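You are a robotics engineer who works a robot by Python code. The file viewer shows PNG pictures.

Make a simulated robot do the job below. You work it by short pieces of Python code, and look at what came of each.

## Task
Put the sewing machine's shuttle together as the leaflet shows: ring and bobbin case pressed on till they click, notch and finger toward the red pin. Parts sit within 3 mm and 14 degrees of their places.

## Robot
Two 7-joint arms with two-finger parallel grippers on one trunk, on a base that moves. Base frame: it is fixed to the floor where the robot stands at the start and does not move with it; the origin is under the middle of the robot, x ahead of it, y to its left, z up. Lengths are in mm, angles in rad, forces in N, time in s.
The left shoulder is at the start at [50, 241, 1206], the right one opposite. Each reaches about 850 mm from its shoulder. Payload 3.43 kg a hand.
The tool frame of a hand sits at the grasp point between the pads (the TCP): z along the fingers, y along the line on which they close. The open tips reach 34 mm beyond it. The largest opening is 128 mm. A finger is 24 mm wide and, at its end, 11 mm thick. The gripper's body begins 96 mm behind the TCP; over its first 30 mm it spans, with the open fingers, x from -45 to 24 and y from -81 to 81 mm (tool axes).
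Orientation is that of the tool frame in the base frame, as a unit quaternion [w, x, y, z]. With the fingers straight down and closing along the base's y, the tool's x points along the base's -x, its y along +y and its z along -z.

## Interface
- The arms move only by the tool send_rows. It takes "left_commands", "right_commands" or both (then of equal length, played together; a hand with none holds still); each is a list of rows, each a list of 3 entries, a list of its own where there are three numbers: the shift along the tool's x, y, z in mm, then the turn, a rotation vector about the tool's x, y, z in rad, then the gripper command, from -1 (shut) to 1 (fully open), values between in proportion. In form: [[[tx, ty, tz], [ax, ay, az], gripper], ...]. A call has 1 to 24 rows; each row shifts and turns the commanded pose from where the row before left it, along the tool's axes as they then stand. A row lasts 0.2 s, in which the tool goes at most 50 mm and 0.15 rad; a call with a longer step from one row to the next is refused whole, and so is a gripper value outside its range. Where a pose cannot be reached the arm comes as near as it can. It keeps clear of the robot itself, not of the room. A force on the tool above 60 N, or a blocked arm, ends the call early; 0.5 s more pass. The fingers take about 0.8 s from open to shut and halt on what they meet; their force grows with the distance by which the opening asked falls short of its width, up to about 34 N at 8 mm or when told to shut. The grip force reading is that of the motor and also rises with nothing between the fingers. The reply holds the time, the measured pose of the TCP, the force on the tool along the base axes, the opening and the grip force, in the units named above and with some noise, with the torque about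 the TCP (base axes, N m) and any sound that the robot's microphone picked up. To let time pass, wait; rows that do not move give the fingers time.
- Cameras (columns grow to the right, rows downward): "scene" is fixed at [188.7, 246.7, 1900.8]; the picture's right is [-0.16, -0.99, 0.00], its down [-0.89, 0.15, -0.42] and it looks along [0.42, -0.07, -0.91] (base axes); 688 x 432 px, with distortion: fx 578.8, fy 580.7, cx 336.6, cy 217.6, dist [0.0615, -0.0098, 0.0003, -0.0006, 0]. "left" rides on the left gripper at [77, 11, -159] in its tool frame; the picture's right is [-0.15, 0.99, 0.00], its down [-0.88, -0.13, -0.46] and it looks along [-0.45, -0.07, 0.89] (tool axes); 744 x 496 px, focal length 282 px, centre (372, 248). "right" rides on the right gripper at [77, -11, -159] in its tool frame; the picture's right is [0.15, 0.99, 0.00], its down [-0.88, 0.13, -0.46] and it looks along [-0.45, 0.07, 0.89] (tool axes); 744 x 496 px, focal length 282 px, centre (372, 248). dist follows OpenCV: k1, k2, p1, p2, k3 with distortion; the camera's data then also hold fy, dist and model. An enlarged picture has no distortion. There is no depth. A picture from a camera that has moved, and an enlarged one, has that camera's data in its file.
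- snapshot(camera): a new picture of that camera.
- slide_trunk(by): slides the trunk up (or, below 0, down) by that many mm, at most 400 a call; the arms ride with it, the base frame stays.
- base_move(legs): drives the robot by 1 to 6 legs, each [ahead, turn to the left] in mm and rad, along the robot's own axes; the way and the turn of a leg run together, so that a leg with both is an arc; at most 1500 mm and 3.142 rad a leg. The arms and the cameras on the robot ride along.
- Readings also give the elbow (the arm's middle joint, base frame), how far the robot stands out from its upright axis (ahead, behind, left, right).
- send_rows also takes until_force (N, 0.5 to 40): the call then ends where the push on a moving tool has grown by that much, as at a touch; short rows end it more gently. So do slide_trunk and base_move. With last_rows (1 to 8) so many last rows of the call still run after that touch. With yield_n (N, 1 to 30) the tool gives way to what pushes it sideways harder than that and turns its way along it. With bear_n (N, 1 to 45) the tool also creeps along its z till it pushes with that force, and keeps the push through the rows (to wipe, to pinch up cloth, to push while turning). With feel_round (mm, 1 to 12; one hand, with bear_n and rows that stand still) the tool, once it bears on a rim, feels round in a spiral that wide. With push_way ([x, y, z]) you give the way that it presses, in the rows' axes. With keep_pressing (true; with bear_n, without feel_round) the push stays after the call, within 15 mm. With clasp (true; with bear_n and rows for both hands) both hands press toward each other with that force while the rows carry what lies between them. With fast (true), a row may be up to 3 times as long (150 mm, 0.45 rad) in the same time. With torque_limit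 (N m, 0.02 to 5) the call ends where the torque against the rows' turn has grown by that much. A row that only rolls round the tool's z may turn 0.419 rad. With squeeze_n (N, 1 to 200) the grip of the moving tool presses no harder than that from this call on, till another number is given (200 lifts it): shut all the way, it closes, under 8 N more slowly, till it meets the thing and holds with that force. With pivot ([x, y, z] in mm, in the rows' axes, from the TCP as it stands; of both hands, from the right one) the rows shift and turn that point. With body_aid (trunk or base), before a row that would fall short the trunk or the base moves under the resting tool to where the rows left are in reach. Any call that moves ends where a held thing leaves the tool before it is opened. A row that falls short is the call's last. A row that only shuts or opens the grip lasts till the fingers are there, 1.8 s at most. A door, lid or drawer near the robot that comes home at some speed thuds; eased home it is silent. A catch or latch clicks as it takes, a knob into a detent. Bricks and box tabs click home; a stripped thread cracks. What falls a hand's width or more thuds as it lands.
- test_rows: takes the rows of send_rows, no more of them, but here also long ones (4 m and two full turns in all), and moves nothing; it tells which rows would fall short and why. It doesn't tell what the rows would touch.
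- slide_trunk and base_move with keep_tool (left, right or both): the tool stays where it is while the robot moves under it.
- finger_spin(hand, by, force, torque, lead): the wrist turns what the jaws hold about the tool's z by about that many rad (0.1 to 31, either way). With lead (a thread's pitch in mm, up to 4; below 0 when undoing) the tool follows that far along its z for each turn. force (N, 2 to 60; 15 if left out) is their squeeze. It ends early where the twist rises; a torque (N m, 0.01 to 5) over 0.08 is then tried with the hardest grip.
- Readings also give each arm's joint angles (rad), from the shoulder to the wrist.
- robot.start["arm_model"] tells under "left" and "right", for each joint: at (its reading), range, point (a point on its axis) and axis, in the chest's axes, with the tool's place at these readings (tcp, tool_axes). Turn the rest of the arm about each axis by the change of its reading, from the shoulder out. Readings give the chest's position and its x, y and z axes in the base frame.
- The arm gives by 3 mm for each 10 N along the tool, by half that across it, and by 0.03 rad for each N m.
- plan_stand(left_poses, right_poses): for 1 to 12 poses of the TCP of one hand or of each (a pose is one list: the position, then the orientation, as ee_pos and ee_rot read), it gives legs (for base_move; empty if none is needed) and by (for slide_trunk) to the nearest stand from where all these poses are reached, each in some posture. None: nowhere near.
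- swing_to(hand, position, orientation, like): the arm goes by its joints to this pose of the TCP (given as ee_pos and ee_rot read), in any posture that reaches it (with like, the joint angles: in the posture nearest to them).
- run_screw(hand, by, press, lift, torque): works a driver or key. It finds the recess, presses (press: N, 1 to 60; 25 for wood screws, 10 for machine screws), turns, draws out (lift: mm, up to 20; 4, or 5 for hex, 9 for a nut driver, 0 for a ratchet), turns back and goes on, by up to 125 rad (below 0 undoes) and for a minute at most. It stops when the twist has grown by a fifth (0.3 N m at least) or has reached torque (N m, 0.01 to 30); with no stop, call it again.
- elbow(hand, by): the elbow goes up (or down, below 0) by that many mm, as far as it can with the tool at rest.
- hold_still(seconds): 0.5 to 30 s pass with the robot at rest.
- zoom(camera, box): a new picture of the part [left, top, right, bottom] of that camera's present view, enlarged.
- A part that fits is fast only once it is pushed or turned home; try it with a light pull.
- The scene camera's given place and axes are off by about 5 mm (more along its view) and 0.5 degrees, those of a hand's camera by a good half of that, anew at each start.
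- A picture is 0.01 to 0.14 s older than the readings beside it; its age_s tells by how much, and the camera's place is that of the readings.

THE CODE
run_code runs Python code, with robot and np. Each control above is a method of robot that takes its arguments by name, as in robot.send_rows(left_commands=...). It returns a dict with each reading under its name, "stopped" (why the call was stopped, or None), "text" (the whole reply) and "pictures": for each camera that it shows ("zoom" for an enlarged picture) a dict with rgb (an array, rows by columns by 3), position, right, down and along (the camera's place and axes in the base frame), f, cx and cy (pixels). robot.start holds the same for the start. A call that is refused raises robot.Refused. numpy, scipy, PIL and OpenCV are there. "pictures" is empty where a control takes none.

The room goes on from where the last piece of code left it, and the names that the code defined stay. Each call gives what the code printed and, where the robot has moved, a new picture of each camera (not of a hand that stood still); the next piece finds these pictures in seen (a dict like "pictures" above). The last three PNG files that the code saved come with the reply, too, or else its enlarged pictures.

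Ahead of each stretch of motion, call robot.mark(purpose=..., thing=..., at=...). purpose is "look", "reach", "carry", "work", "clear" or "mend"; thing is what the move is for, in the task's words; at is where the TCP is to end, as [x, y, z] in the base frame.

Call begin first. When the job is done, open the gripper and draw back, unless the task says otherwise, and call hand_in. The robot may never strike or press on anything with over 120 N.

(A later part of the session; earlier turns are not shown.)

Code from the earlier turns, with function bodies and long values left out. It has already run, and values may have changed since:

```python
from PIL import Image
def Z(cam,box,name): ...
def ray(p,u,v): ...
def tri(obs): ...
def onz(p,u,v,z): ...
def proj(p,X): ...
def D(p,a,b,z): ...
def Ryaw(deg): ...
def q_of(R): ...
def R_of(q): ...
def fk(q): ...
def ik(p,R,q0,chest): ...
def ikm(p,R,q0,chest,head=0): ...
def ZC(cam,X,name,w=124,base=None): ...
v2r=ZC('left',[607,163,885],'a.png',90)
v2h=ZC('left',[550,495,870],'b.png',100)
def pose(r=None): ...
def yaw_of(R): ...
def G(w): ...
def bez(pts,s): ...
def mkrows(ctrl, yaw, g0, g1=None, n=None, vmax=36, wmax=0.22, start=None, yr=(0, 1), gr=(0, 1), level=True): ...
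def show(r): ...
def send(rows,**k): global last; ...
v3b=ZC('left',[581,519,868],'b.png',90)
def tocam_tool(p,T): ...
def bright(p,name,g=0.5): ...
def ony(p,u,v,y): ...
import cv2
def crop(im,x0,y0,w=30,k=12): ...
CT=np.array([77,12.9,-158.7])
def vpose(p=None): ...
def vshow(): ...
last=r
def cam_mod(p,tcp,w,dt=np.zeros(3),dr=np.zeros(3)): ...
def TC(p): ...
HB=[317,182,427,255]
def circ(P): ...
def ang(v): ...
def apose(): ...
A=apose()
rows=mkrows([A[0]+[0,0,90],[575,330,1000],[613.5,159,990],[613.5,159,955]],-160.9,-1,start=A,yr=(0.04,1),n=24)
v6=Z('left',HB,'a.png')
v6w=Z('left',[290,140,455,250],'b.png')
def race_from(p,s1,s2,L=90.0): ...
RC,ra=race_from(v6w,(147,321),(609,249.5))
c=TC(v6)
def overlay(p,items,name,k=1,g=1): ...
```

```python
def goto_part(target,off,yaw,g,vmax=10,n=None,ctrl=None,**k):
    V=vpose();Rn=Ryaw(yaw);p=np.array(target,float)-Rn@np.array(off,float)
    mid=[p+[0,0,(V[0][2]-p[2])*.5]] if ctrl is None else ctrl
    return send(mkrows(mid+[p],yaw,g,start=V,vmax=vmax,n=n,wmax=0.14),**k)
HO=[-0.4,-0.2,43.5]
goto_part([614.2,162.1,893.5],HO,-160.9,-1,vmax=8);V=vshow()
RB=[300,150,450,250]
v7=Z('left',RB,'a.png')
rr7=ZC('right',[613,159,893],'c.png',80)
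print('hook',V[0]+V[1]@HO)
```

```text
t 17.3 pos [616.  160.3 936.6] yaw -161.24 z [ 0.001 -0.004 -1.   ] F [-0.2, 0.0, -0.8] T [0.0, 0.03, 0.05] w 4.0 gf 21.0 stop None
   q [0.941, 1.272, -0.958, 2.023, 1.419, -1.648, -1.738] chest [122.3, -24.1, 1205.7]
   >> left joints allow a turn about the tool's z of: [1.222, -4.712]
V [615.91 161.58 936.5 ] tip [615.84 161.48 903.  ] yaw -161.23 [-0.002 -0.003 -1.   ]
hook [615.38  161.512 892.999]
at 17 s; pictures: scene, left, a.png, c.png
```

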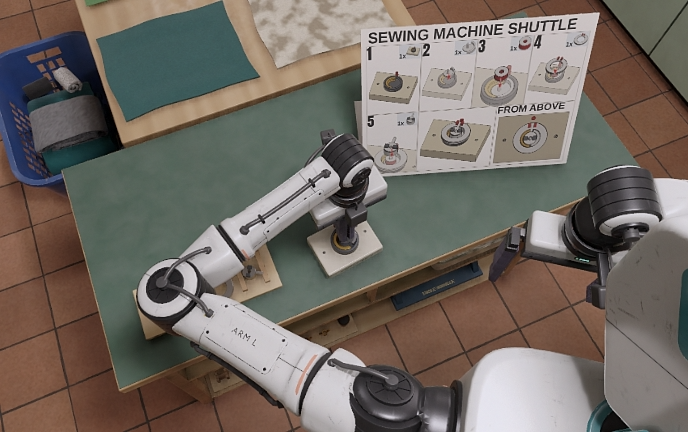

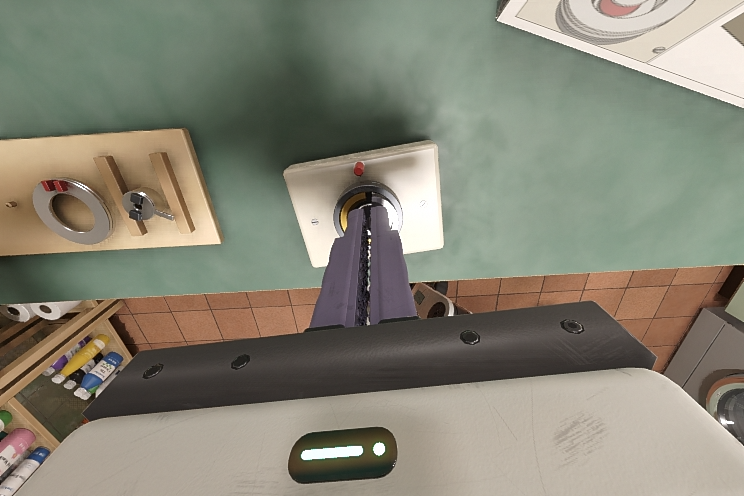

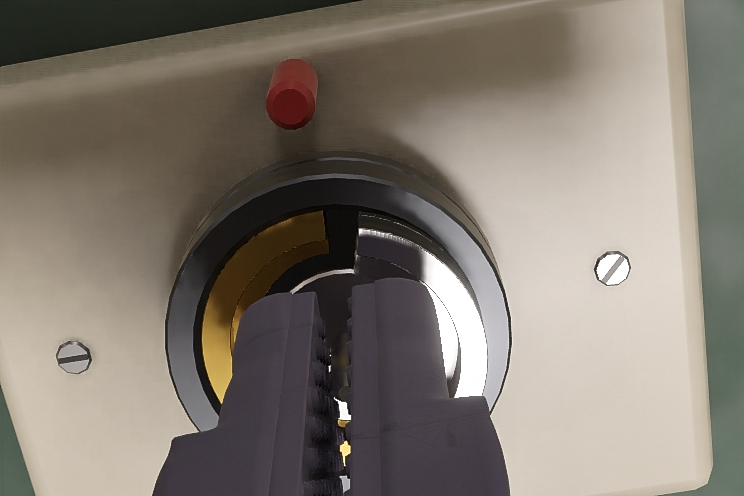

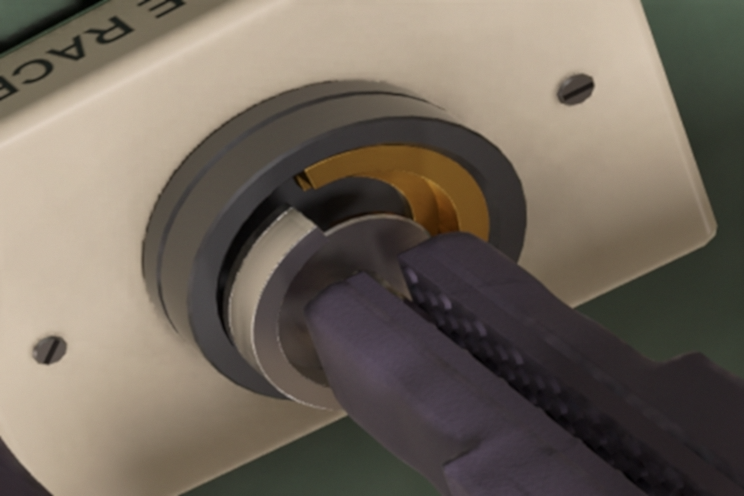

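```python
for L in (90,90.5):
    RC,ra=race_from(v7,(73.5,357.5),(612.5,268.5),L);print('race',RC,ra)
    for z in (889,891,893): print('  ',z,circ([onz(v7,*u,z) for u in [(165,340),(340,174),(512,340),(187,428),(497,412)]]))
    RR,ra2=race_from(rr7,(575.5,89),(49.5,350),L);print('right',RR,ra2)
    q=dict(rr7);q['position']=rr7['position']+RC-RR
    B=V[0]+V[1]@[-20.2,5.7,35];Bb=V[0]+V[1]@[-20.2,5.7,43.5]
    print(' B pred',proj(q,B),proj(q,Bb),'obs (323,231),(292,207)',onz(q,323,231,B[2])-B)
    print(' race rim in right',[circ([onz(q,*u,z) for u in [(188,290),(390,116),(527,220),(240,385),(290,140)]]) for z in (890,892)])
```

```text
race [614.156 162.685 877.275] -69.86576315665363
   889 (array([612.492, 162.47 ]), np.float64(27.64498826886565), np.float64(0.3174467994848883))
   891 (array([613.276, 162.588]), np.float64(27.376590324519487), np.float64(0.31436479172293114))
   893 (array([614.061, 162.706]), np.float64(27.108192380160666), np.float64(0.31128278396096165))
right [617.635 158.67  875.509] -69.77764109479111
 B pred [314.402 227.08 ] [283.618 202.665] obs (323,231),(292,207) [1.075 1.406 0.   ]
 race rim in right [(array([614.375, 163.308]), np.float64(27.11394474817553), np.float64(0.5269173257821694)), (array([612.951, 162.074]), np.float64(26.972824189146024), np.float64(0.5241748673066264))]
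race [613.716 162.619 876.065] -69.86576315665356
   889 (array([612.492, 162.47 ]), np.float64(27.64498826886565), np.float64(0.3174467994848883))
   891 (array([613.276, 162.588]), np.float64(27.376590324519487), np.float64(0.31436479172293114))
   893 (array([614.061, 162.706]), np.float64(27.108192380160666), np.float64(0.31128278396096165))
right [619.154 159.983 873.303] -69.777641094791
 B pred [319.056 232.827] [288.304 208.402] obs (323,231),(292,207) [-0.192  0.627  0.   ]
 race rim in right [(array([613.126, 162.543]), np.float64(27.184217456218523), np.float64(0.5282829665157432)), (array([611.701, 161.309]), np.float64(27.043096897185038), np.float64(0.5255405080401616))]
at 17 s; pictures: none, as the robot has not moved
```

```python
def nudge(d,g,n=2,dyaw=0,**k):
    R=vpose()[1]
    return send([[(R.T@np.array(d,float)/n).tolist(),[0,0,float(-np.radians(dyaw)/n)],g]]*n,**k)
nudge([-1.5,0.9,-1.0],-1,until_force=4);V=vshow()
v8=Z('left',RB,'a.png')
rr8=ZC('right',[613,159,893],'c.png',80)
def screw(p,guess):
    # refine a screw's centre as the centre of its dark outline
    im=np.asarray(p['rgb']).astype(np.float32).mean(2);best=None
    X=onz(p,*guess,877);th=np.linspace(0,2*np.pi,48,endpoint=False)
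    from scipy.ndimage import map_coordinates as mc
    ring=lambda r:proj(p,X+r*np.c_[np.cos(th),np.sin(th),0*th])-guess
    r1,r2=ring(2.85),ring(3.4)
    for du in np.arange(-16,16.1,.5):
        for dv in np.arange(-16,16.1,.5):
            g=np.array(guess)+[du,dv]-.5
            sc=np.median(mc(im,(r2+g)[:,::-1].T,order=1)-mc(im,(r1+g)[:,::-1].T,order=1))
            if best is None or sc>best[0]: best=(sc,g+.5)
    return best[1]
def find_race(p,c=(614,162.5),L=90.25):
    d=45*np.array([np.cos(np.radians(-69.9)),np.sin(np.radians(-69.9)),0]);c=np.r_[c,877]
    s1,s2=screw(p,proj(p,c-d)),screw(p,proj(p,c+d));RC,ra=race_from(p,s1,s2,L);print('screws',s1,s2,'race',RC,round(ra,2));return RC
RC=find_race(v8);print('hook',V[0]+V[1]@HO)
find_race(v7)
```

```text
t 18.2 pos [614.3 161.9 934.3] yaw -161.24 z [ 0.001 -0.004 -1.   ] F [0.0, -0.2, -0.4] T [0.02, -0.01, 0.03] w 4.0 gf 21.6 stop None
   q [0.934, 1.281, -0.958, 2.032, 1.417, -1.639, -1.737] chest [122.3, -24.1, 1205.7]
   >> left joints allow a turn about the tool's z of: [1.222, -4.712]
V [614.03 162.09 934.99] tip [613.95 162.01 901.49] yaw -161.16 [-0.002 -0.002 -1.   ]
screws [ 81.58  351.308] [627.191 261.002] race [614.269 161.728 877.199] -69.77
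hook [613.491 162.048 891.493]
screws [ 73.564 358.235] [612.799 269.145] race [613.877 162.612 876.821] -69.86
at 18 s; pictures: scene, a.png, c.png
```

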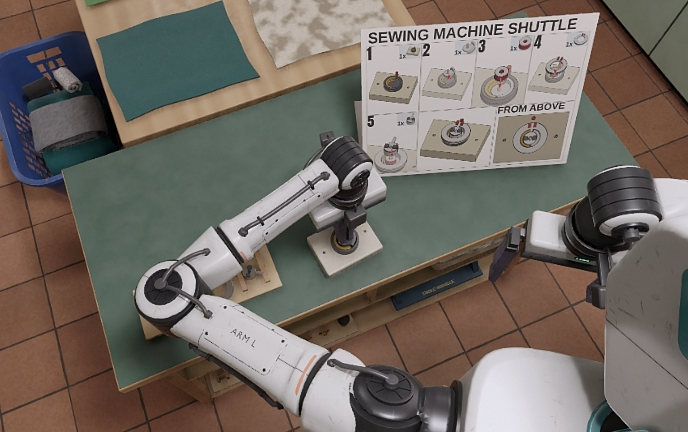

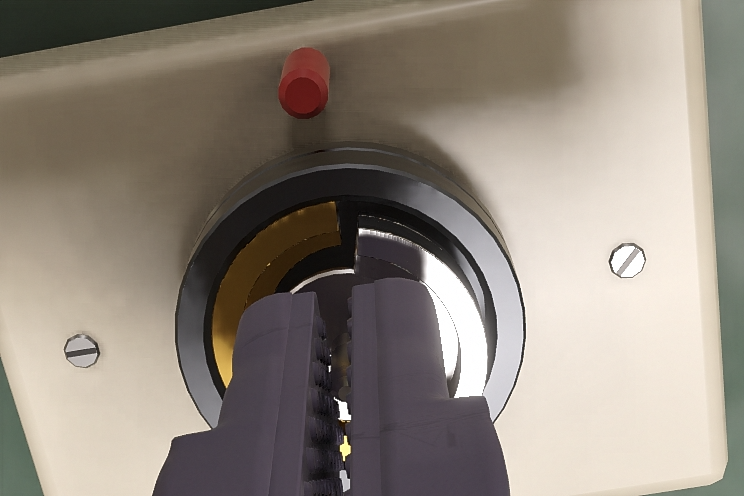

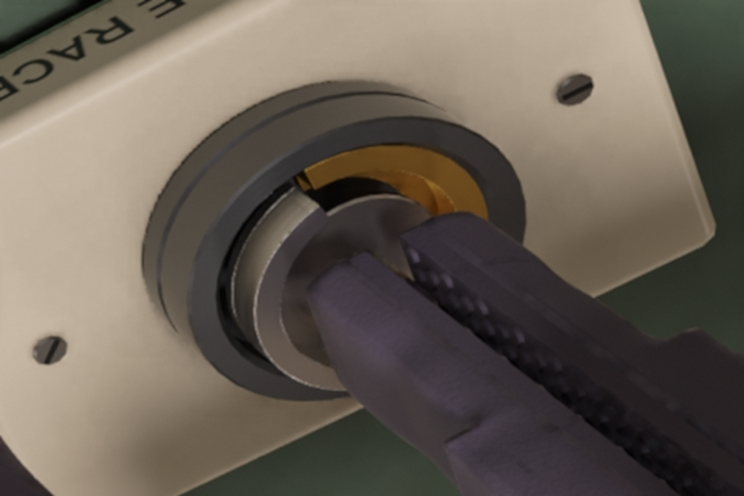

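```python
R=vpose()[1]
def rowsW(ds,g): 
    R=vpose()[1];return [[(R.T@np.array(d,float)).tolist(),[0,0,0],g] for d in ds]
send(rowsW([[0.3,-0.6,-1]]+[[0,0,-1.5]]*4+[[0,0,-0.8]]*8,-1),until_force=3);V=vshow()
v9=Z('left',RB,'a.png')
rr9=ZC('right',[613,159,893],'c.png',80)
RC=find_race(v9);print('hook',V[0]+V[1]@HO)
```

```text
t 19.4 pos [614.7 159.7 934.5] yaw -161.24 z [ 0.003 -0.004 -1.   ] F [0.0, -0.5, 0.5] T [-0.03, -0.03, 0.03] w 4.0 gf 21.1 stop stopped in row 3 (left hand): the force on the tool changed by as much as was asked; the commanded pose now lies on the row's line, as far along as the tool got
   q [0.934, 1.278, -0.96, 2.03, 1.414, -1.639, -1.735] chest [122.2, -24.1, 1205.7]
   >> left joints allow a turn about the tool's z of: [1.222, -4.712]
   >> stopped in row 3 (left hand): the force on the tool changed by as much as was asked; the commanded pose now lies on the row's line, as far along as the tool got
V [615.64 160.86 934.36] tip [615.63 160.74 900.86] yaw -161.15 [-0.    -0.004 -1.   ]
screws [ 75.064 354.675] [621.174 264.398] race [615.412 161.334 877.059] -69.8
hook [615.185 160.767 890.859]
at 19 s; pictures: scene, a.png, c.png
```

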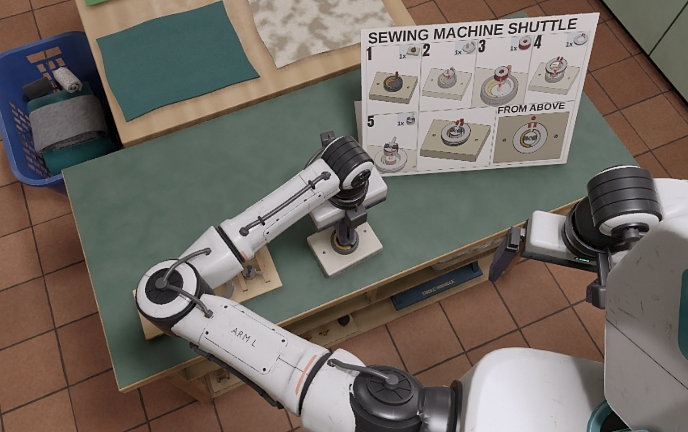

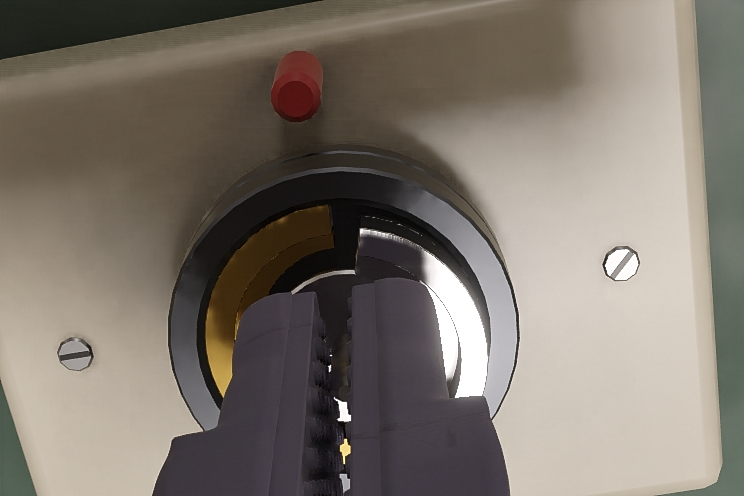

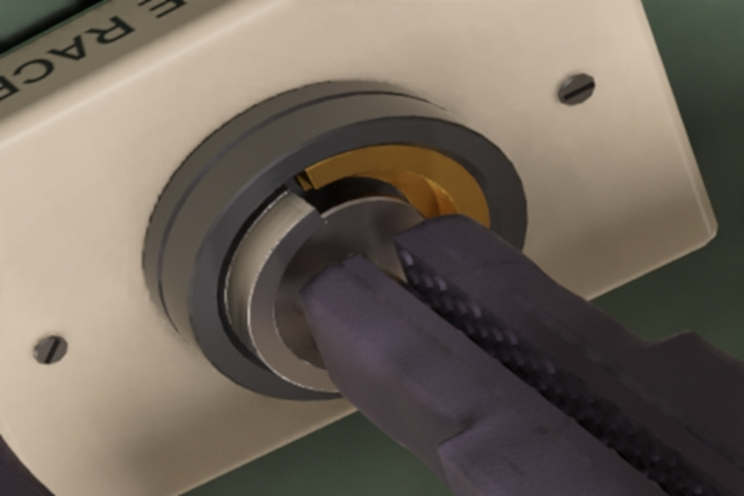

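```python
send(rowsW([[0.1,0.6,0.3],[0,0,-0.8]]+[[0,0,-1.2]]*4+[[0,0,-0.8]]*8,-1),until_force=5);V=vshow()
v9=Z('left',RB,'a.png')
rr9=ZC('right',[613,159,893],'c.png',80)
RC=find_race(v9);print('hook',V[0]+V[1]@HO)
```

```text
t 21.6 pos [614.1 162.1 931.6] yaw -161.11 z [ 0.008 -0.001 -1.   ] F [2.0, 0.9, 1.4] T [0.06, -0.06, -0.03] w 4.0 gf 20.9 stop stopped in row 9 (left hand): the force on the tool changed by as much as was asked; the commanded pose now lies on the row's line, as far along as the tool got
   q [0.925, 1.283, -0.962, 2.035, 1.403, -1.628, -1.731] chest [122.3, -24.0, 1205.7]
   >> left joints allow a turn about the tool's z of: [1.222, -4.712]
   >> stopped in row 9 (left hand): the force on the tool changed by as much as was asked; the commanded pose now lies on the row's line, as far along as the tool got
V [613.24 163.14 932.4 ] tip [613.42 163.09 898.9 ] yaw -161.11 [ 0.005 -0.002 -1.   ]
screws [ 82.02  364.777] [634.097 275.208] race [612.892 162.019 877.986] -69.92
hook [613.034 163.132 888.899]
at 22 s; pictures: scene, left, a.png, c.png
```

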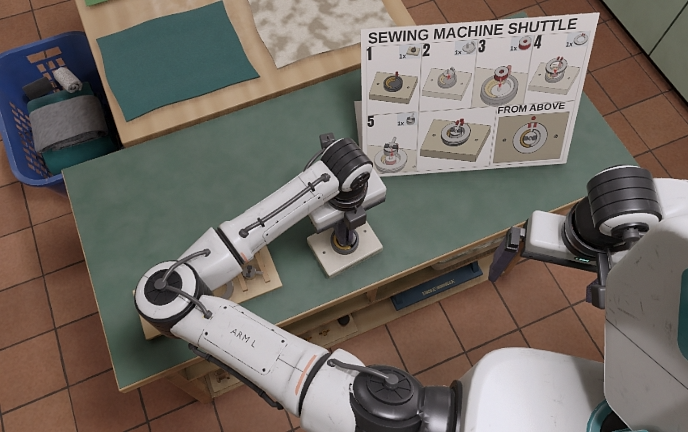

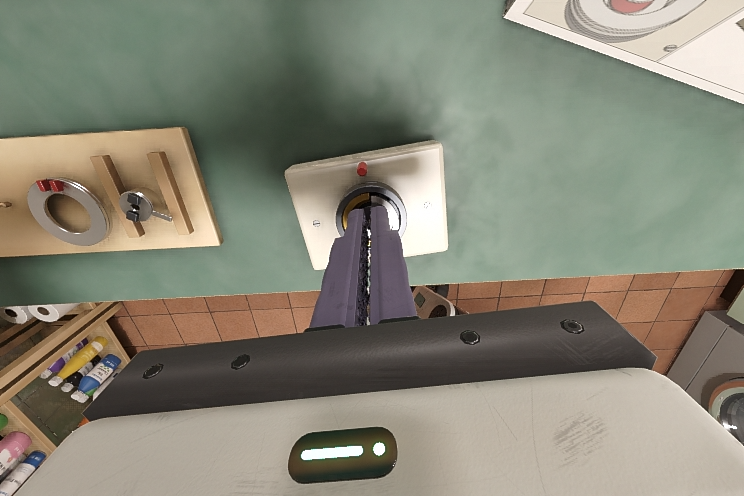

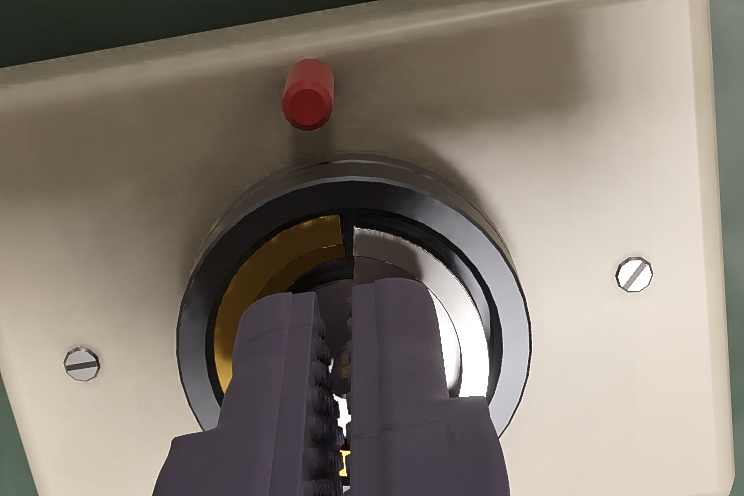

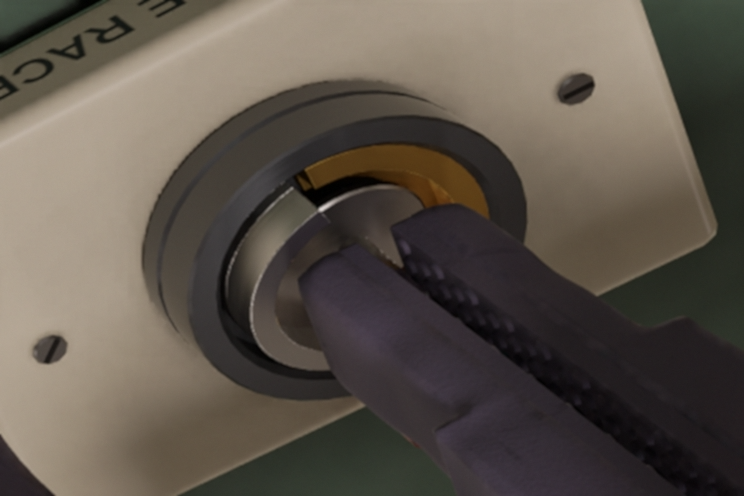

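```python
v10=Z('left',HB,'a.png');bright(v10,'a.png',.6)
rr10=ZC('right',[615,159,893],'b.png',50);bright(rr10,'b.png',.6)
s10=Z('scene',[322,222,368,251],'c.png');bright(s10,'c.png',.6)
```

```text
at 22 s; pictures: a.png, b.png, c.png
```

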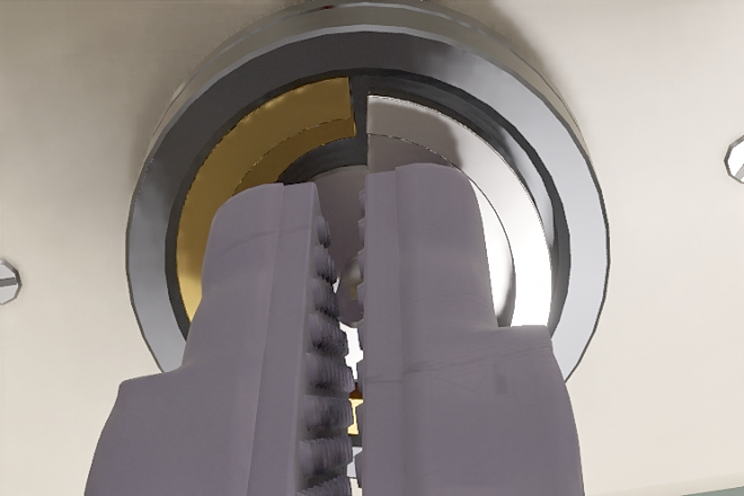

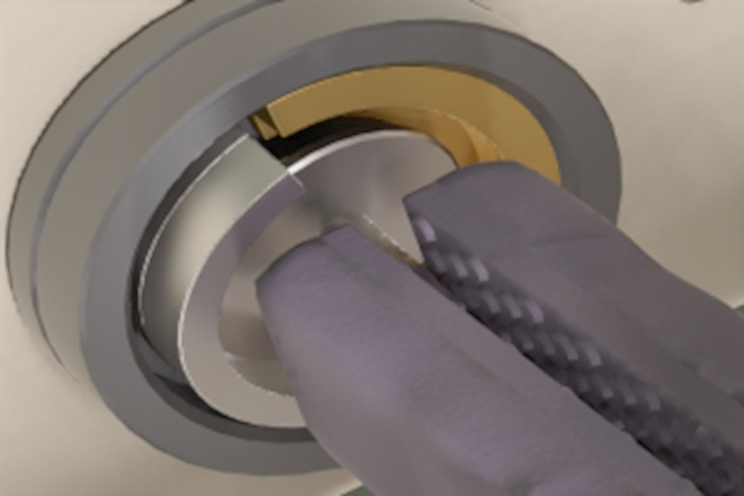

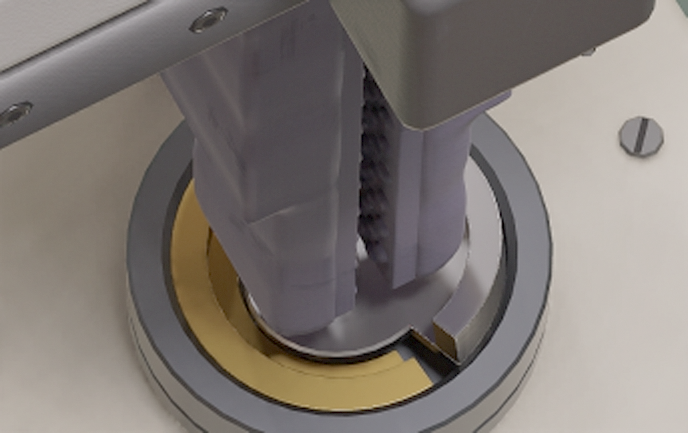

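```python
def reg(p,pts,z=891,c=(614,162)):
    cc,r,e=circ([onz(p,*u,z) for u in pts]);print('rim',cc,round(r,2),round(e,2))
    q=dict(p);q['position']=p['position']+np.r_[np.array(c)-cc,0];return q
qs=reg(s10,[(126,262),(553,255),(186,119),(485,114),(232,418),(470,402)])
qr=reg(rr10,[(80,320),(420,20),(622,180),(270,476),(200,116),(130,422),(550,62)])
ql=reg(v10,[(126,260),(362,31),(610,250),(162,373),(566,379),(210,90),(520,85)])
Rt=Ryaw(-161.1);C0=np.array([614,162,891.])
for n,a_,b_ in [('Btop',(453,337),(303,185)),('Bbot',(459,363),(248,134)),('Btopin',(435,321),(304,205))]:
    X,e=tri([(qs,*a_),(qr,*b_)]);print(n,Rt.T@(X-C0),e)
X,e=tri([(qs,431,385),(qr,267,107)]);print('driver end',Rt.T@(X-C0),e)
print('inner rim',circ([onz(qs,*u,891) for u in [(163,262),(517,255),(340,410),(193,165),(471,152)]]),circ([onz(ql,*u,891) for u in [(165,255),(362,68),(571,250),(186,340),(552,325)]]))
print('A top',[Rt.T@(onz(ql,369,95,z)-C0) for z in (892,893,894)])
Vq=vpose(ql);print('tool',Rt.T@(Vq[0]+Vq[1]@[-.4,-.2,30]-C0))
```

```text
rim [607.105 163.025] 26.68 0.26
rim [616.956 158.089] 26.48 0.4
rim [611.999 161.903] 26.9 0.2
Btop [-20.438   5.052 -10.4  ] [0.6, 0.6]
Bbot [-21.422   5.455  -1.9  ] [0.1, 0.1]
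Btopin [-16.547   4.799  -8.3  ] [0.8, 0.8]
driver end [-21.107   1.758   1.2  ] [0.1, 0.1]
inner rim (array([613.885, 161.999]), np.float64(22.02852947504265), np.float64(0.3392374342250735)) (array([614.521, 162.155]), np.float64(22.588475869332054), np.float64(0.185514107120125))
A top [array([20.109,  3.196, -1.   ]), array([20.398,  3.238, -2.   ]), array([20.688,  3.281, -3.   ])]
tool [  1.314  -0.871 -11.399]
at 22 s; pictures: none, as the robot has not moved
```

```python
robot.mark(purpose='mend',thing='shuttle hook',at=[615,162,927])
def rowsT(ds,g): return [[list(map(float,d)),[0,0,0],g] for d in ds]
def looks():
    global va,vb,vc
    va=Z('left',RB,'a.png');bright(va,'a.png',.7)
    vb=ZC('right',[615,159,893],'b.png',56);bright(vb,'b.png',.6)
    vc=Z('scene',[319,222,371,256],'c.png');bright(vc,'c.png',.6)
send(rowsT([[0.9,0.1,-0.4],[0.5,0.1,0.2],[0,0,1],[0,0,1],[-0.3,0,1],[-0.4,0,1]],-1),until_force=5);V=vshow()
looks();RC=find_race(va);print('tool-race',Rt.T@(V[0]+V[1]@HO-RC))
```

```text
t 23.5 pos [614.3 161.8 931.2] yaw -161.11 z [ 0.004 -0.001 -1.   ] F [1.1, 2.1, 1.4] T [0.08, -0.03, 0.01] w 4.0 gf 21.0 stop stopped in row 6 (left hand): the force on the tool changed by as much as was asked; the commanded pose now lies on the row's line, as far along as the tool got
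   q [0.923, 1.281, -0.962, 2.032, 1.403, -1.63, -1.735] chest [122.2, -23.9, 1205.7]
   >> left joints allow a turn about the tool's z of: [1.222, -4.712]
   >> stopped in row 6 (left hand): the force on the tool changed by as much as was asked; the commanded pose now lies on the row's line, as far along as the tool got
V [612.96 162.12 931.27] tip [613.07 162.1  897.77] yaw -161.06 [ 0.003 -0.001 -1.   ]
screws [ 79.608 366.105] [633.264 275.34 ] race [612.59  161.355 877.646] -69.72
tool-race [  0.318  -0.732 -10.127]
at 24 s; pictures: scene, a.png, b.png, c.png
```

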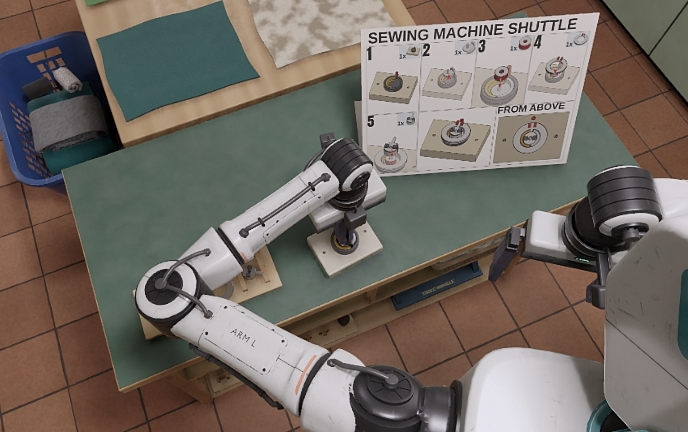

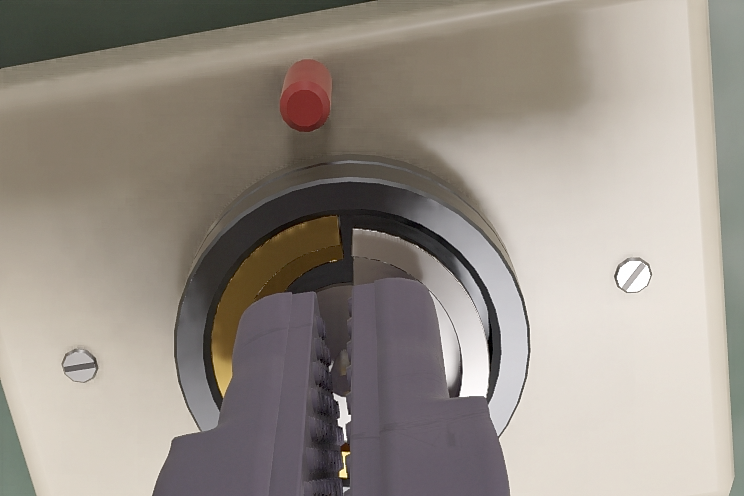

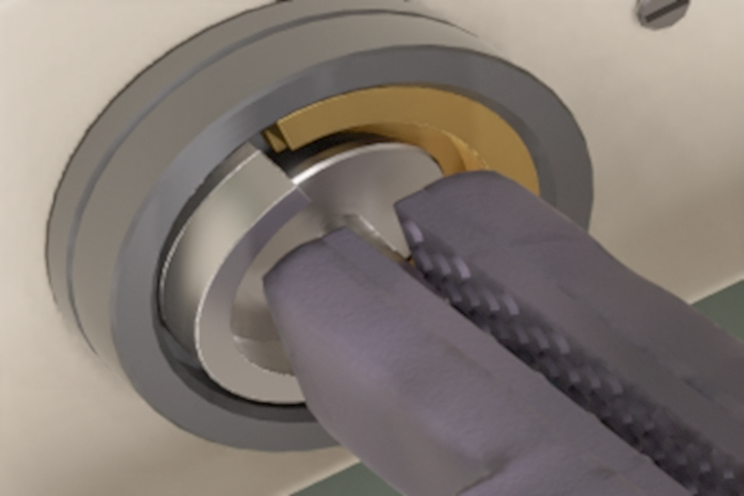

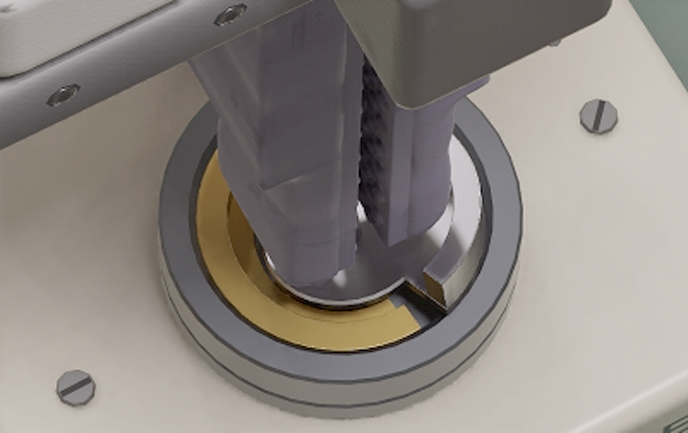

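```python
send(rowsT([[0.6,0,-0.9],[0.7,0,-0.3],[0.6,0,0],[0.5,0,0]],-1),until_force=5);V=vshow()
looks();RC=find_race(va);print('tool-race',Rt.T@(V[0]+V[1]@HO-RC))
```

```text
t 24.5 pos [617.9 161.6 932.3] yaw -161.24 z [ 0.002 -0.002 -1.   ] F [-1.7, 0.5, 0.6] T [0.04, 0.08, 0.01] w 4.0 gf 20.8 stop None
   q [0.927, 1.274, -0.96, 2.019, 1.407, -1.634, -1.742] chest [122.2, -24.1, 1205.8]
   >> left joints allow a turn about the tool's z of: [1.222, -4.712]
V [615.83 162.21 931.21] tip [615.89 162.1  897.71] yaw -161.16 [ 0.002 -0.003 -1.   ]
screws [ 75.173 376.069] [623.691 286.359] race [613.002 161.984 876.432] -69.86
tool-race [  2.373   0.665 -11.279]
at 25 s; pictures: scene, a.png, b.png, c.png
```

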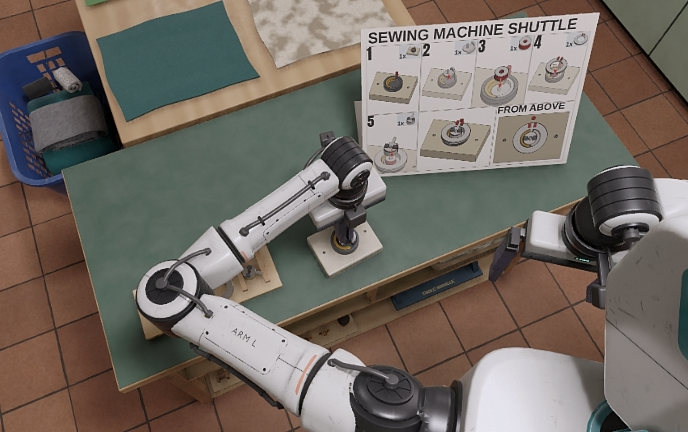

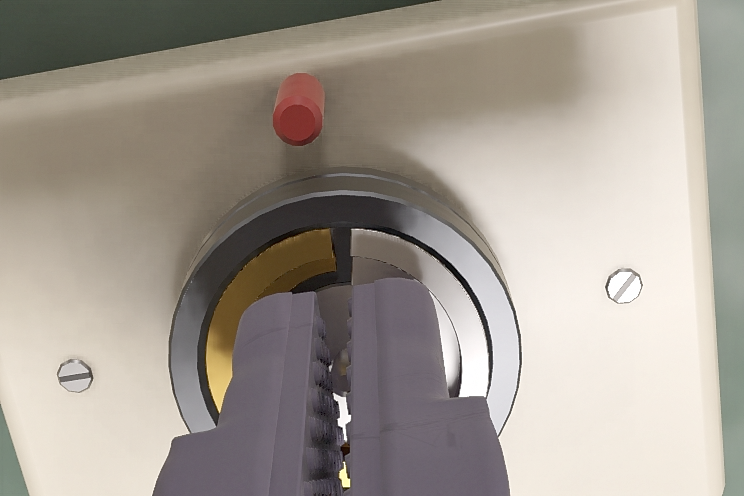

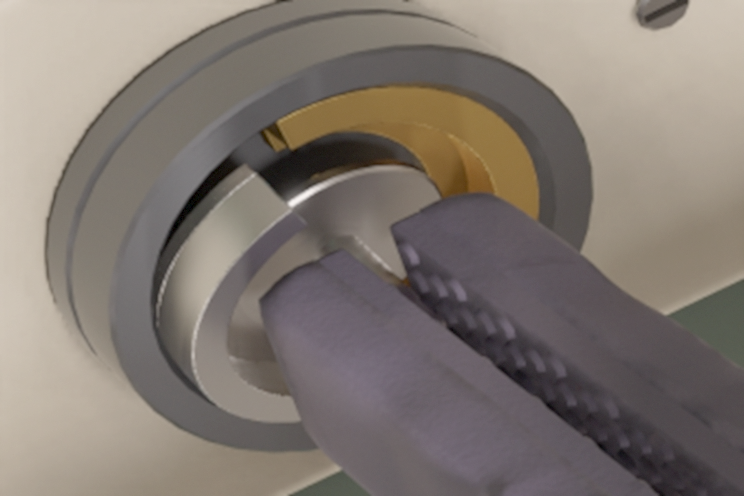

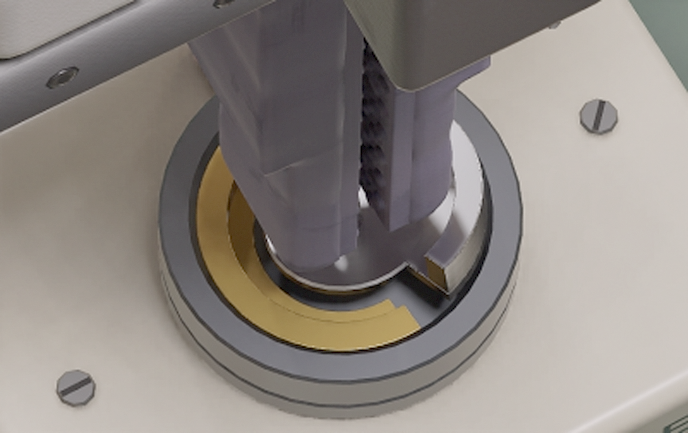

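```python
robot.mark(purpose='carry',thing='shuttle hook',at=[615,162,925])
send(rowsT([[-0.1,-0.3,1],[-0.1,-0.3,1],[-0.1,0,1],[-0.3,0,1],[-0.45,0,1],[-0.45,0,1],[-0.3,0,0.8],[0,0,0.7],[0,0,0.7],[0,0,0.7],[0,0,0.7]],-1),until_force=5);V=vshow()
looks();RC=find_race(va);print('tool-race',Rt.T@(V[0]+V[1]@HO-RC))
```

```text
t 27.4 pos [615.1 160.  927.2] yaw -161.24 z [ 0.005 -0.003 -1.   ] F [0.3, -0.4, 0.0] T [0.01, -0.01, 0.01] w 4.0 gf 21.1 stop stopped in row 11 (left hand): the force on the tool changed by as much as was asked; the commanded pose now lies on the row's line, as far along as the tool got
   q [0.913, 1.278, -0.963, 2.026, 1.395, -1.618, -1.737] chest [122.2, -24.1, 1205.7]
   >> left joints allow a turn about the tool's z of: [1.222, -4.712]
   >> stopped in row 11 (left hand): the force on the tool changed by as much as was asked; the commanded pose now lies on the row's line, as far along as the tool got
V [615.16 161.08 926.26] tip [615.24 160.96 892.76] yaw -161.09 [ 0.002 -0.004 -1.   ]
screws [ 68.208 379.129] [631.536 287.234] race [614.176 161.115 877.2  ] -69.82
tool-race [ 0.562  0.336 -5.562]
at 27 s; pictures: scene, left, a.png, b.png, c.png
```

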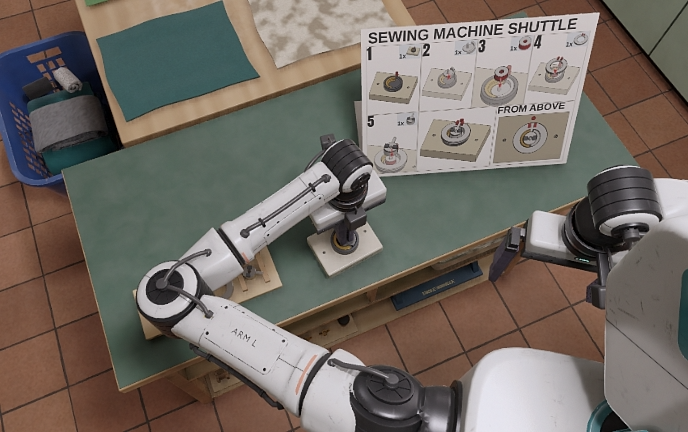

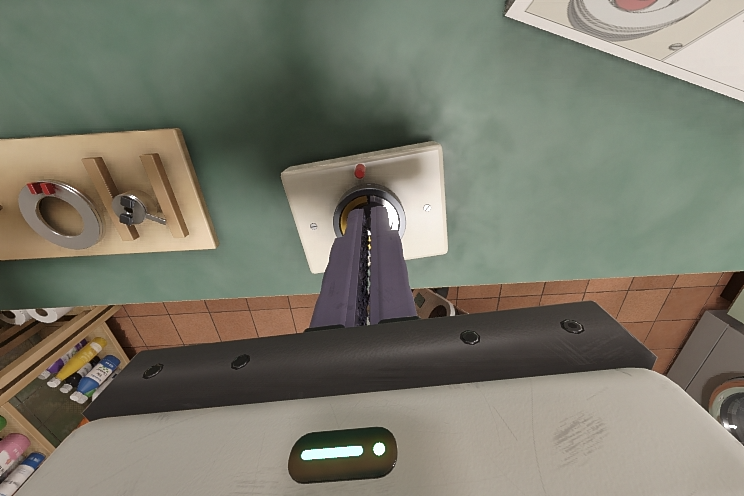

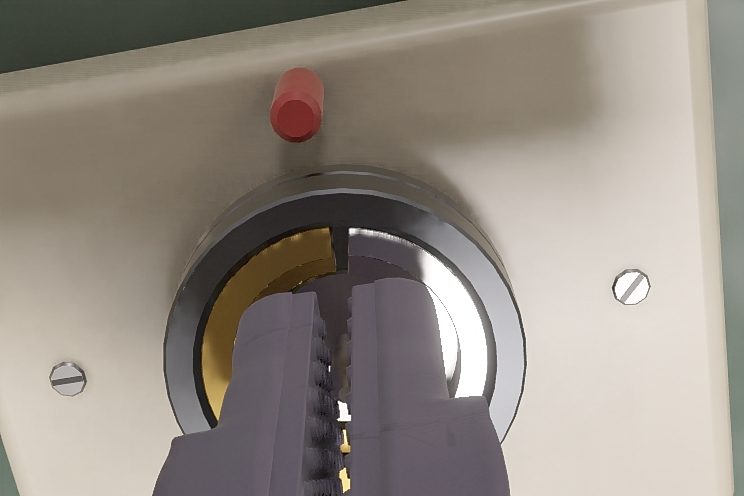

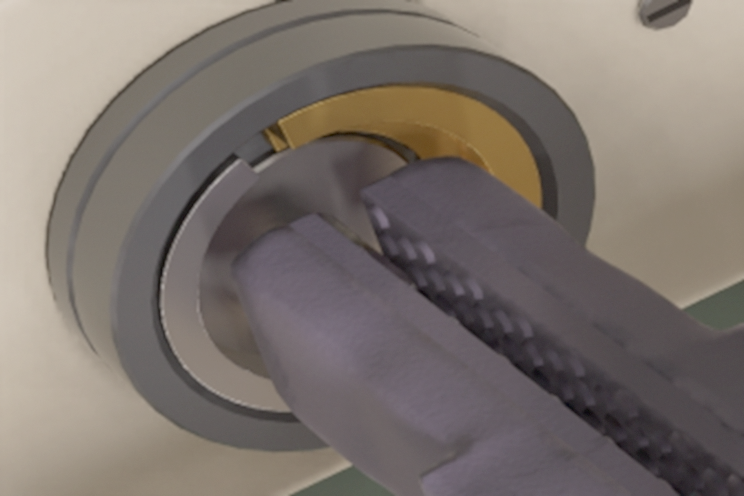

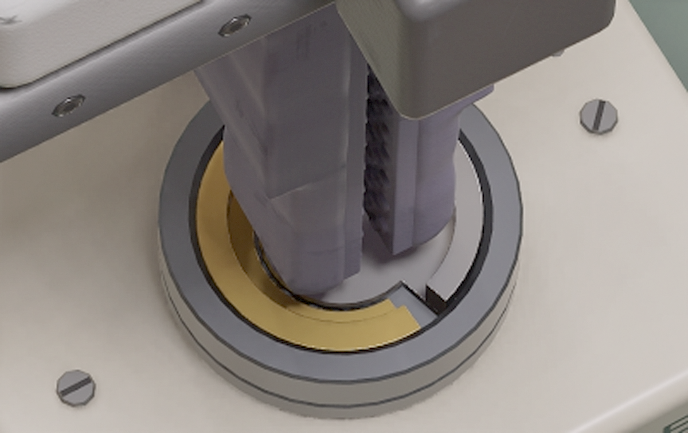

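```python
robot.mark(purpose='clear',thing='shuttle hook',at=[615,161,927])
send([[[0,0,0],[0,0,0],G(15)]])
A=apose()
rows=mkrows([A[0]+[0,0,80],[597,340,1000],[581,518,980],[581,518,930]],-130,G(15),G(36),start=A,yr=(0.1,0.95),gr=(0.1,0.7),wmax=0.14)
robot.mark(purpose='reach',thing='bobbin',at=[581,518,901])
send(rows);V=vshow()
v11=Z('left',[317,172,427,245],'a.png')
vb=ZC('right',[615,159,893],'b.png',56);bright(vb,'b.png',.6)
vc=Z('scene',[319,222,371,256],'c.png');bright(vc,'c.png',.6)
```

```text
t 28.1 pos [615.2 159.9 927.4] yaw -161.25 z [-0.004 -0.003 -1.   ] F [0.2, 0.3, 0.5] T [0.02, 0.0, 0.04] w 14.7 gf 0.0 stop None
   q [0.915, 1.272, -0.963, 2.021, 1.4, -1.623, -1.738] chest [122.2, -24.1, 1205.7]
   >> left_mean force: [-0.08, 0.3, -0.39]
   >> right_mean force: [0.08, 0.15, 0.22]
   >> left joints allow a turn about the tool's z of: [1.222, -4.712]
t 31.8 pos [582.1 517.6 928.3] yaw -130.1 z [ 0.001 -0.002 -1.   ] F [0.1, -0.9, 0.3] T [0.01, 0.0, -0.01] w 34.9 gf 0.0 stop None
   q [0.895, 1.957, -1.335, 1.531, 1.845, -1.189, -2.334] chest [123.4, -24.6, 1205.4]
   >> left joints allow a turn about the tool's z of: [0.698, -5.76]
V [581.11 517.05 928.86] tip [581.1  517.03 895.36] yaw -129.95 [-0.    -0.001 -1.   ]
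at 32 s; pictures: scene, left, a.png, b.png, c.png
```

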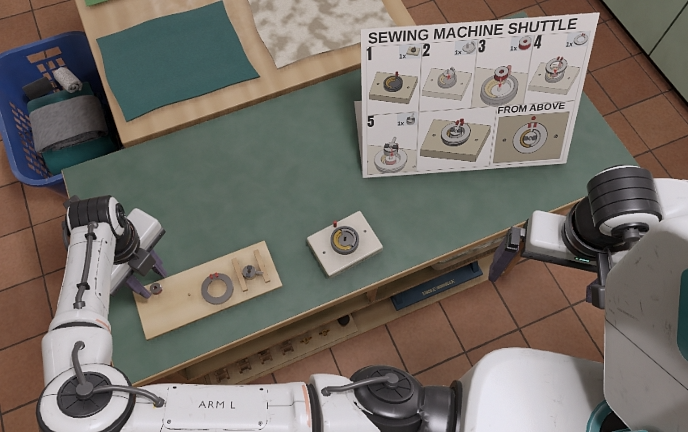

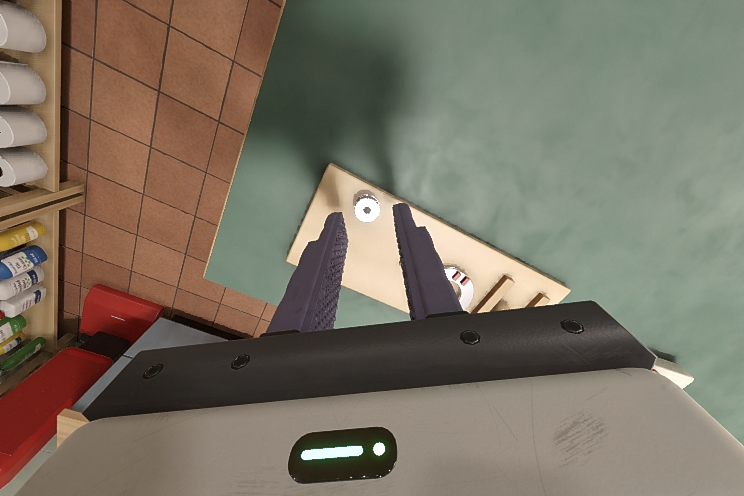

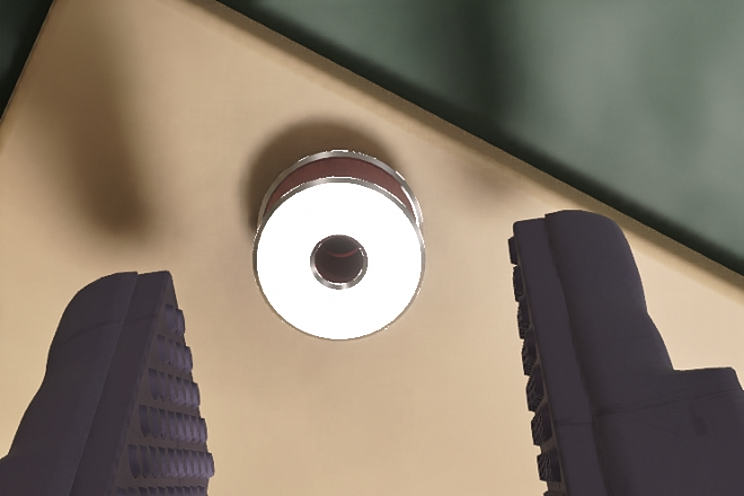

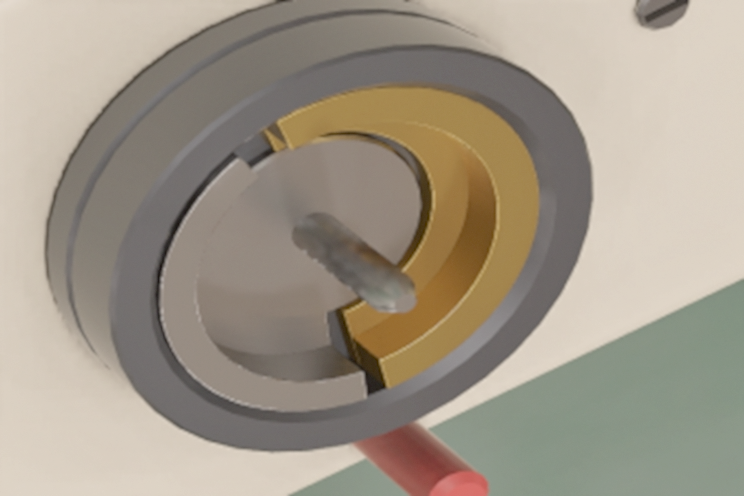

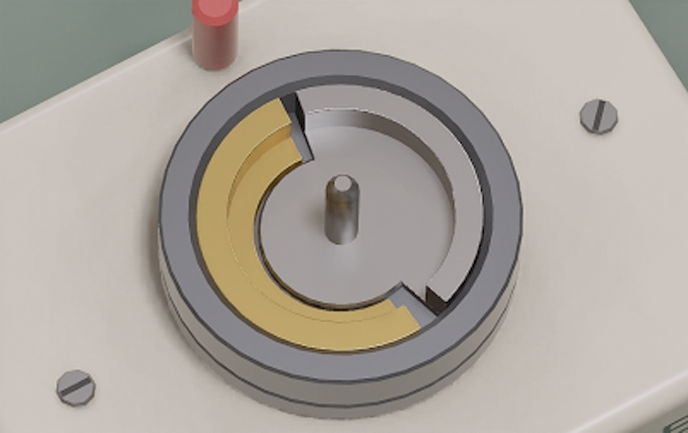

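```python
vb_hook,vc_hook=vb,vc
print(tri([(v11,339,261),(v3b,377,256)]),tri([(v11,339,261),(v3b,377,256),(v2h,559,341)]))
for z in (871,873): 
    print(z,circ([onz(v11,*u,z) for u in [(253,262),(339,178),(425,260),(339,340)]]),circ([onz(v3b,*u,z) for u in [(287,256),(377,169),(466,250),(377,337)]]),circ([onz(v2h,*u,z) for u in [(499,360),(617,322),(580,274),(535,407)]]))
c=onz(v11,339,261,872.5);print(c)
for zb in (860,861,862,863): print(zb,np.linalg.norm((onz(v11,341,150,zb)-c)[:2]))
```

```text
(array([580.7, 519.4, 871. ]), [0.5, 0.5]) (array([580.9, 519.5, 871.6]), [0.5, 0.6, 0.4])
871 (array([580.561, 519.948]), np.float64(10.204474345862272), np.float64(0.05181666178104393)) (array([580.698, 518.99 ]), np.float64(10.264661331157205), np.float64(0.020818053174593214)) (array([581.296, 519.843]), np.float64(10.225104790870265), np.float64(0.05551578628866893))
873 (array([581.114, 520.391]), np.float64(10.110206684459527), np.float64(0.051337985921583375)) (array([579.838, 518.93 ]), np.float64(10.184405965019803), np.float64(0.020655284971522775)) (array([580.82 , 518.697]), np.float64(10.179405998494673), np.float64(0.05526767104267621))
[580.945 520.249 872.5  ]
860 9.803701186490171
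861 10.095643696228445
862 10.387600830860066
863 10.67957139094326
at 32 s; pictures: none, as the robot has not moved
```

```python
goto_part([580.8,520.1,867.6],[0,0,33.5],-130,G(35),vmax=10);V=vshow()
v12=Z('left',HB,'a.png')
overlay(TC(v12),[([0,0,29],10.15,(255,0,0)),([0,0,29],3.3,(255,0,0))],'a.png',1)
```

```text
t 33.0 pos [581.9 521.5 900.4] yaw -130.1 z [ 0.  0. -1.] F [0.6, 0.0, -0.2] T [0.02, 0.0, 0.0] w 34.9 gf 0.1 stop None
   q [0.885, 1.922, -1.401, 1.503, 1.852, -1.114, -2.347] chest [123.5, -24.5, 1205.4]
   >> left joints allow a turn about the tool's z of: [0.524, -5.76]
V [580.52 522.21 900.86] tip [580.54 522.22 867.36] yaw -129.97 [ 0.001  0.    -1.   ]
at 33 s; pictures: scene, left, a.png
```

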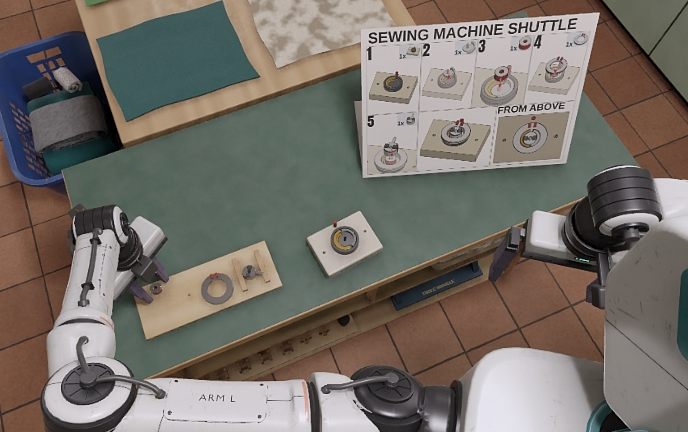

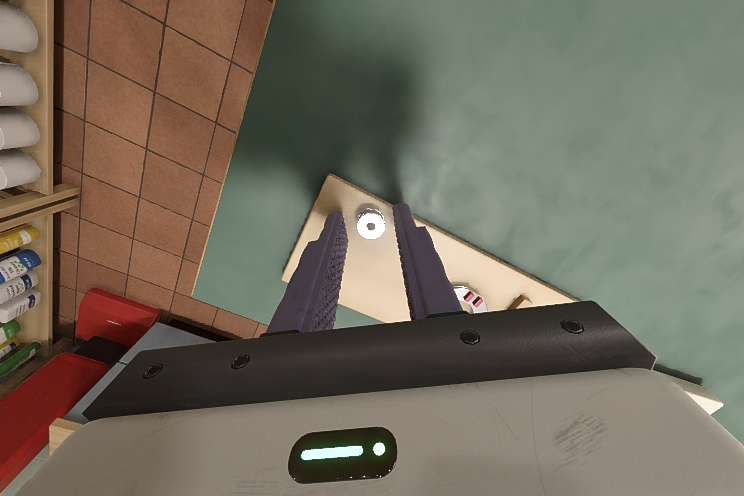

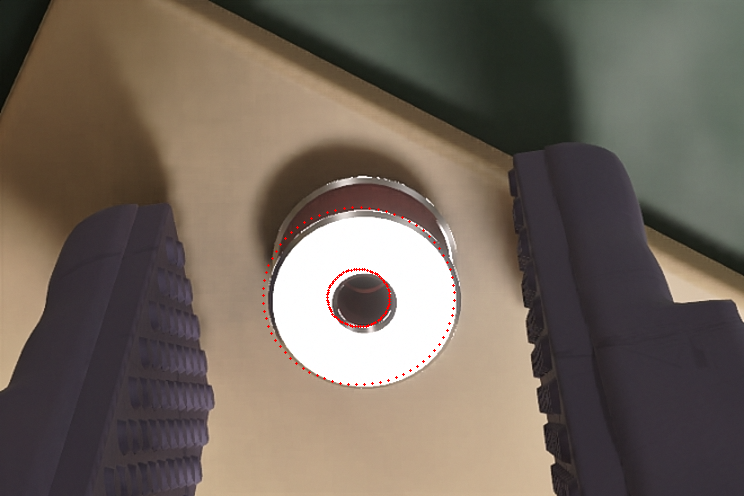

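```python
send([[[0,0,0],[0,0,0],-1]],squeeze_n=20);V=vshow()
v13=Z('left',HB,'a.png')
overlay(TC(v13),[([0,0,29],10.15,(255,0,0)),([0,0,29],3.3,(255,0,0)),([0,0,40],10.15,(0,255,0))],'a.png',1)
```

```text
t 34.2 pos [582.  521.5 900.3] yaw -129.95 z [ 0.001  0.003 -1.   ] F [0.4, 1.1, -0.6] T [0.02, 0.0, 0.0] w 19.5 gf 19.5 stop None
   q [0.885, 1.922, -1.401, 1.503, 1.85, -1.114, -2.346] chest [123.5, -24.5, 1205.4]
   >> left_mean force: [-0.05, -0.16, 0.15]
   >> right_mean force: [0.06, 0.17, -0.08]
   >> left joints allow a turn about the tool's z of: [0.524, -5.76]
V [580.65 522.24 900.74] tip [580.67 522.25 867.24] yaw -129.96 [ 0.001  0.001 -1.   ]
at 34 s; pictures: scene, left, a.png
```

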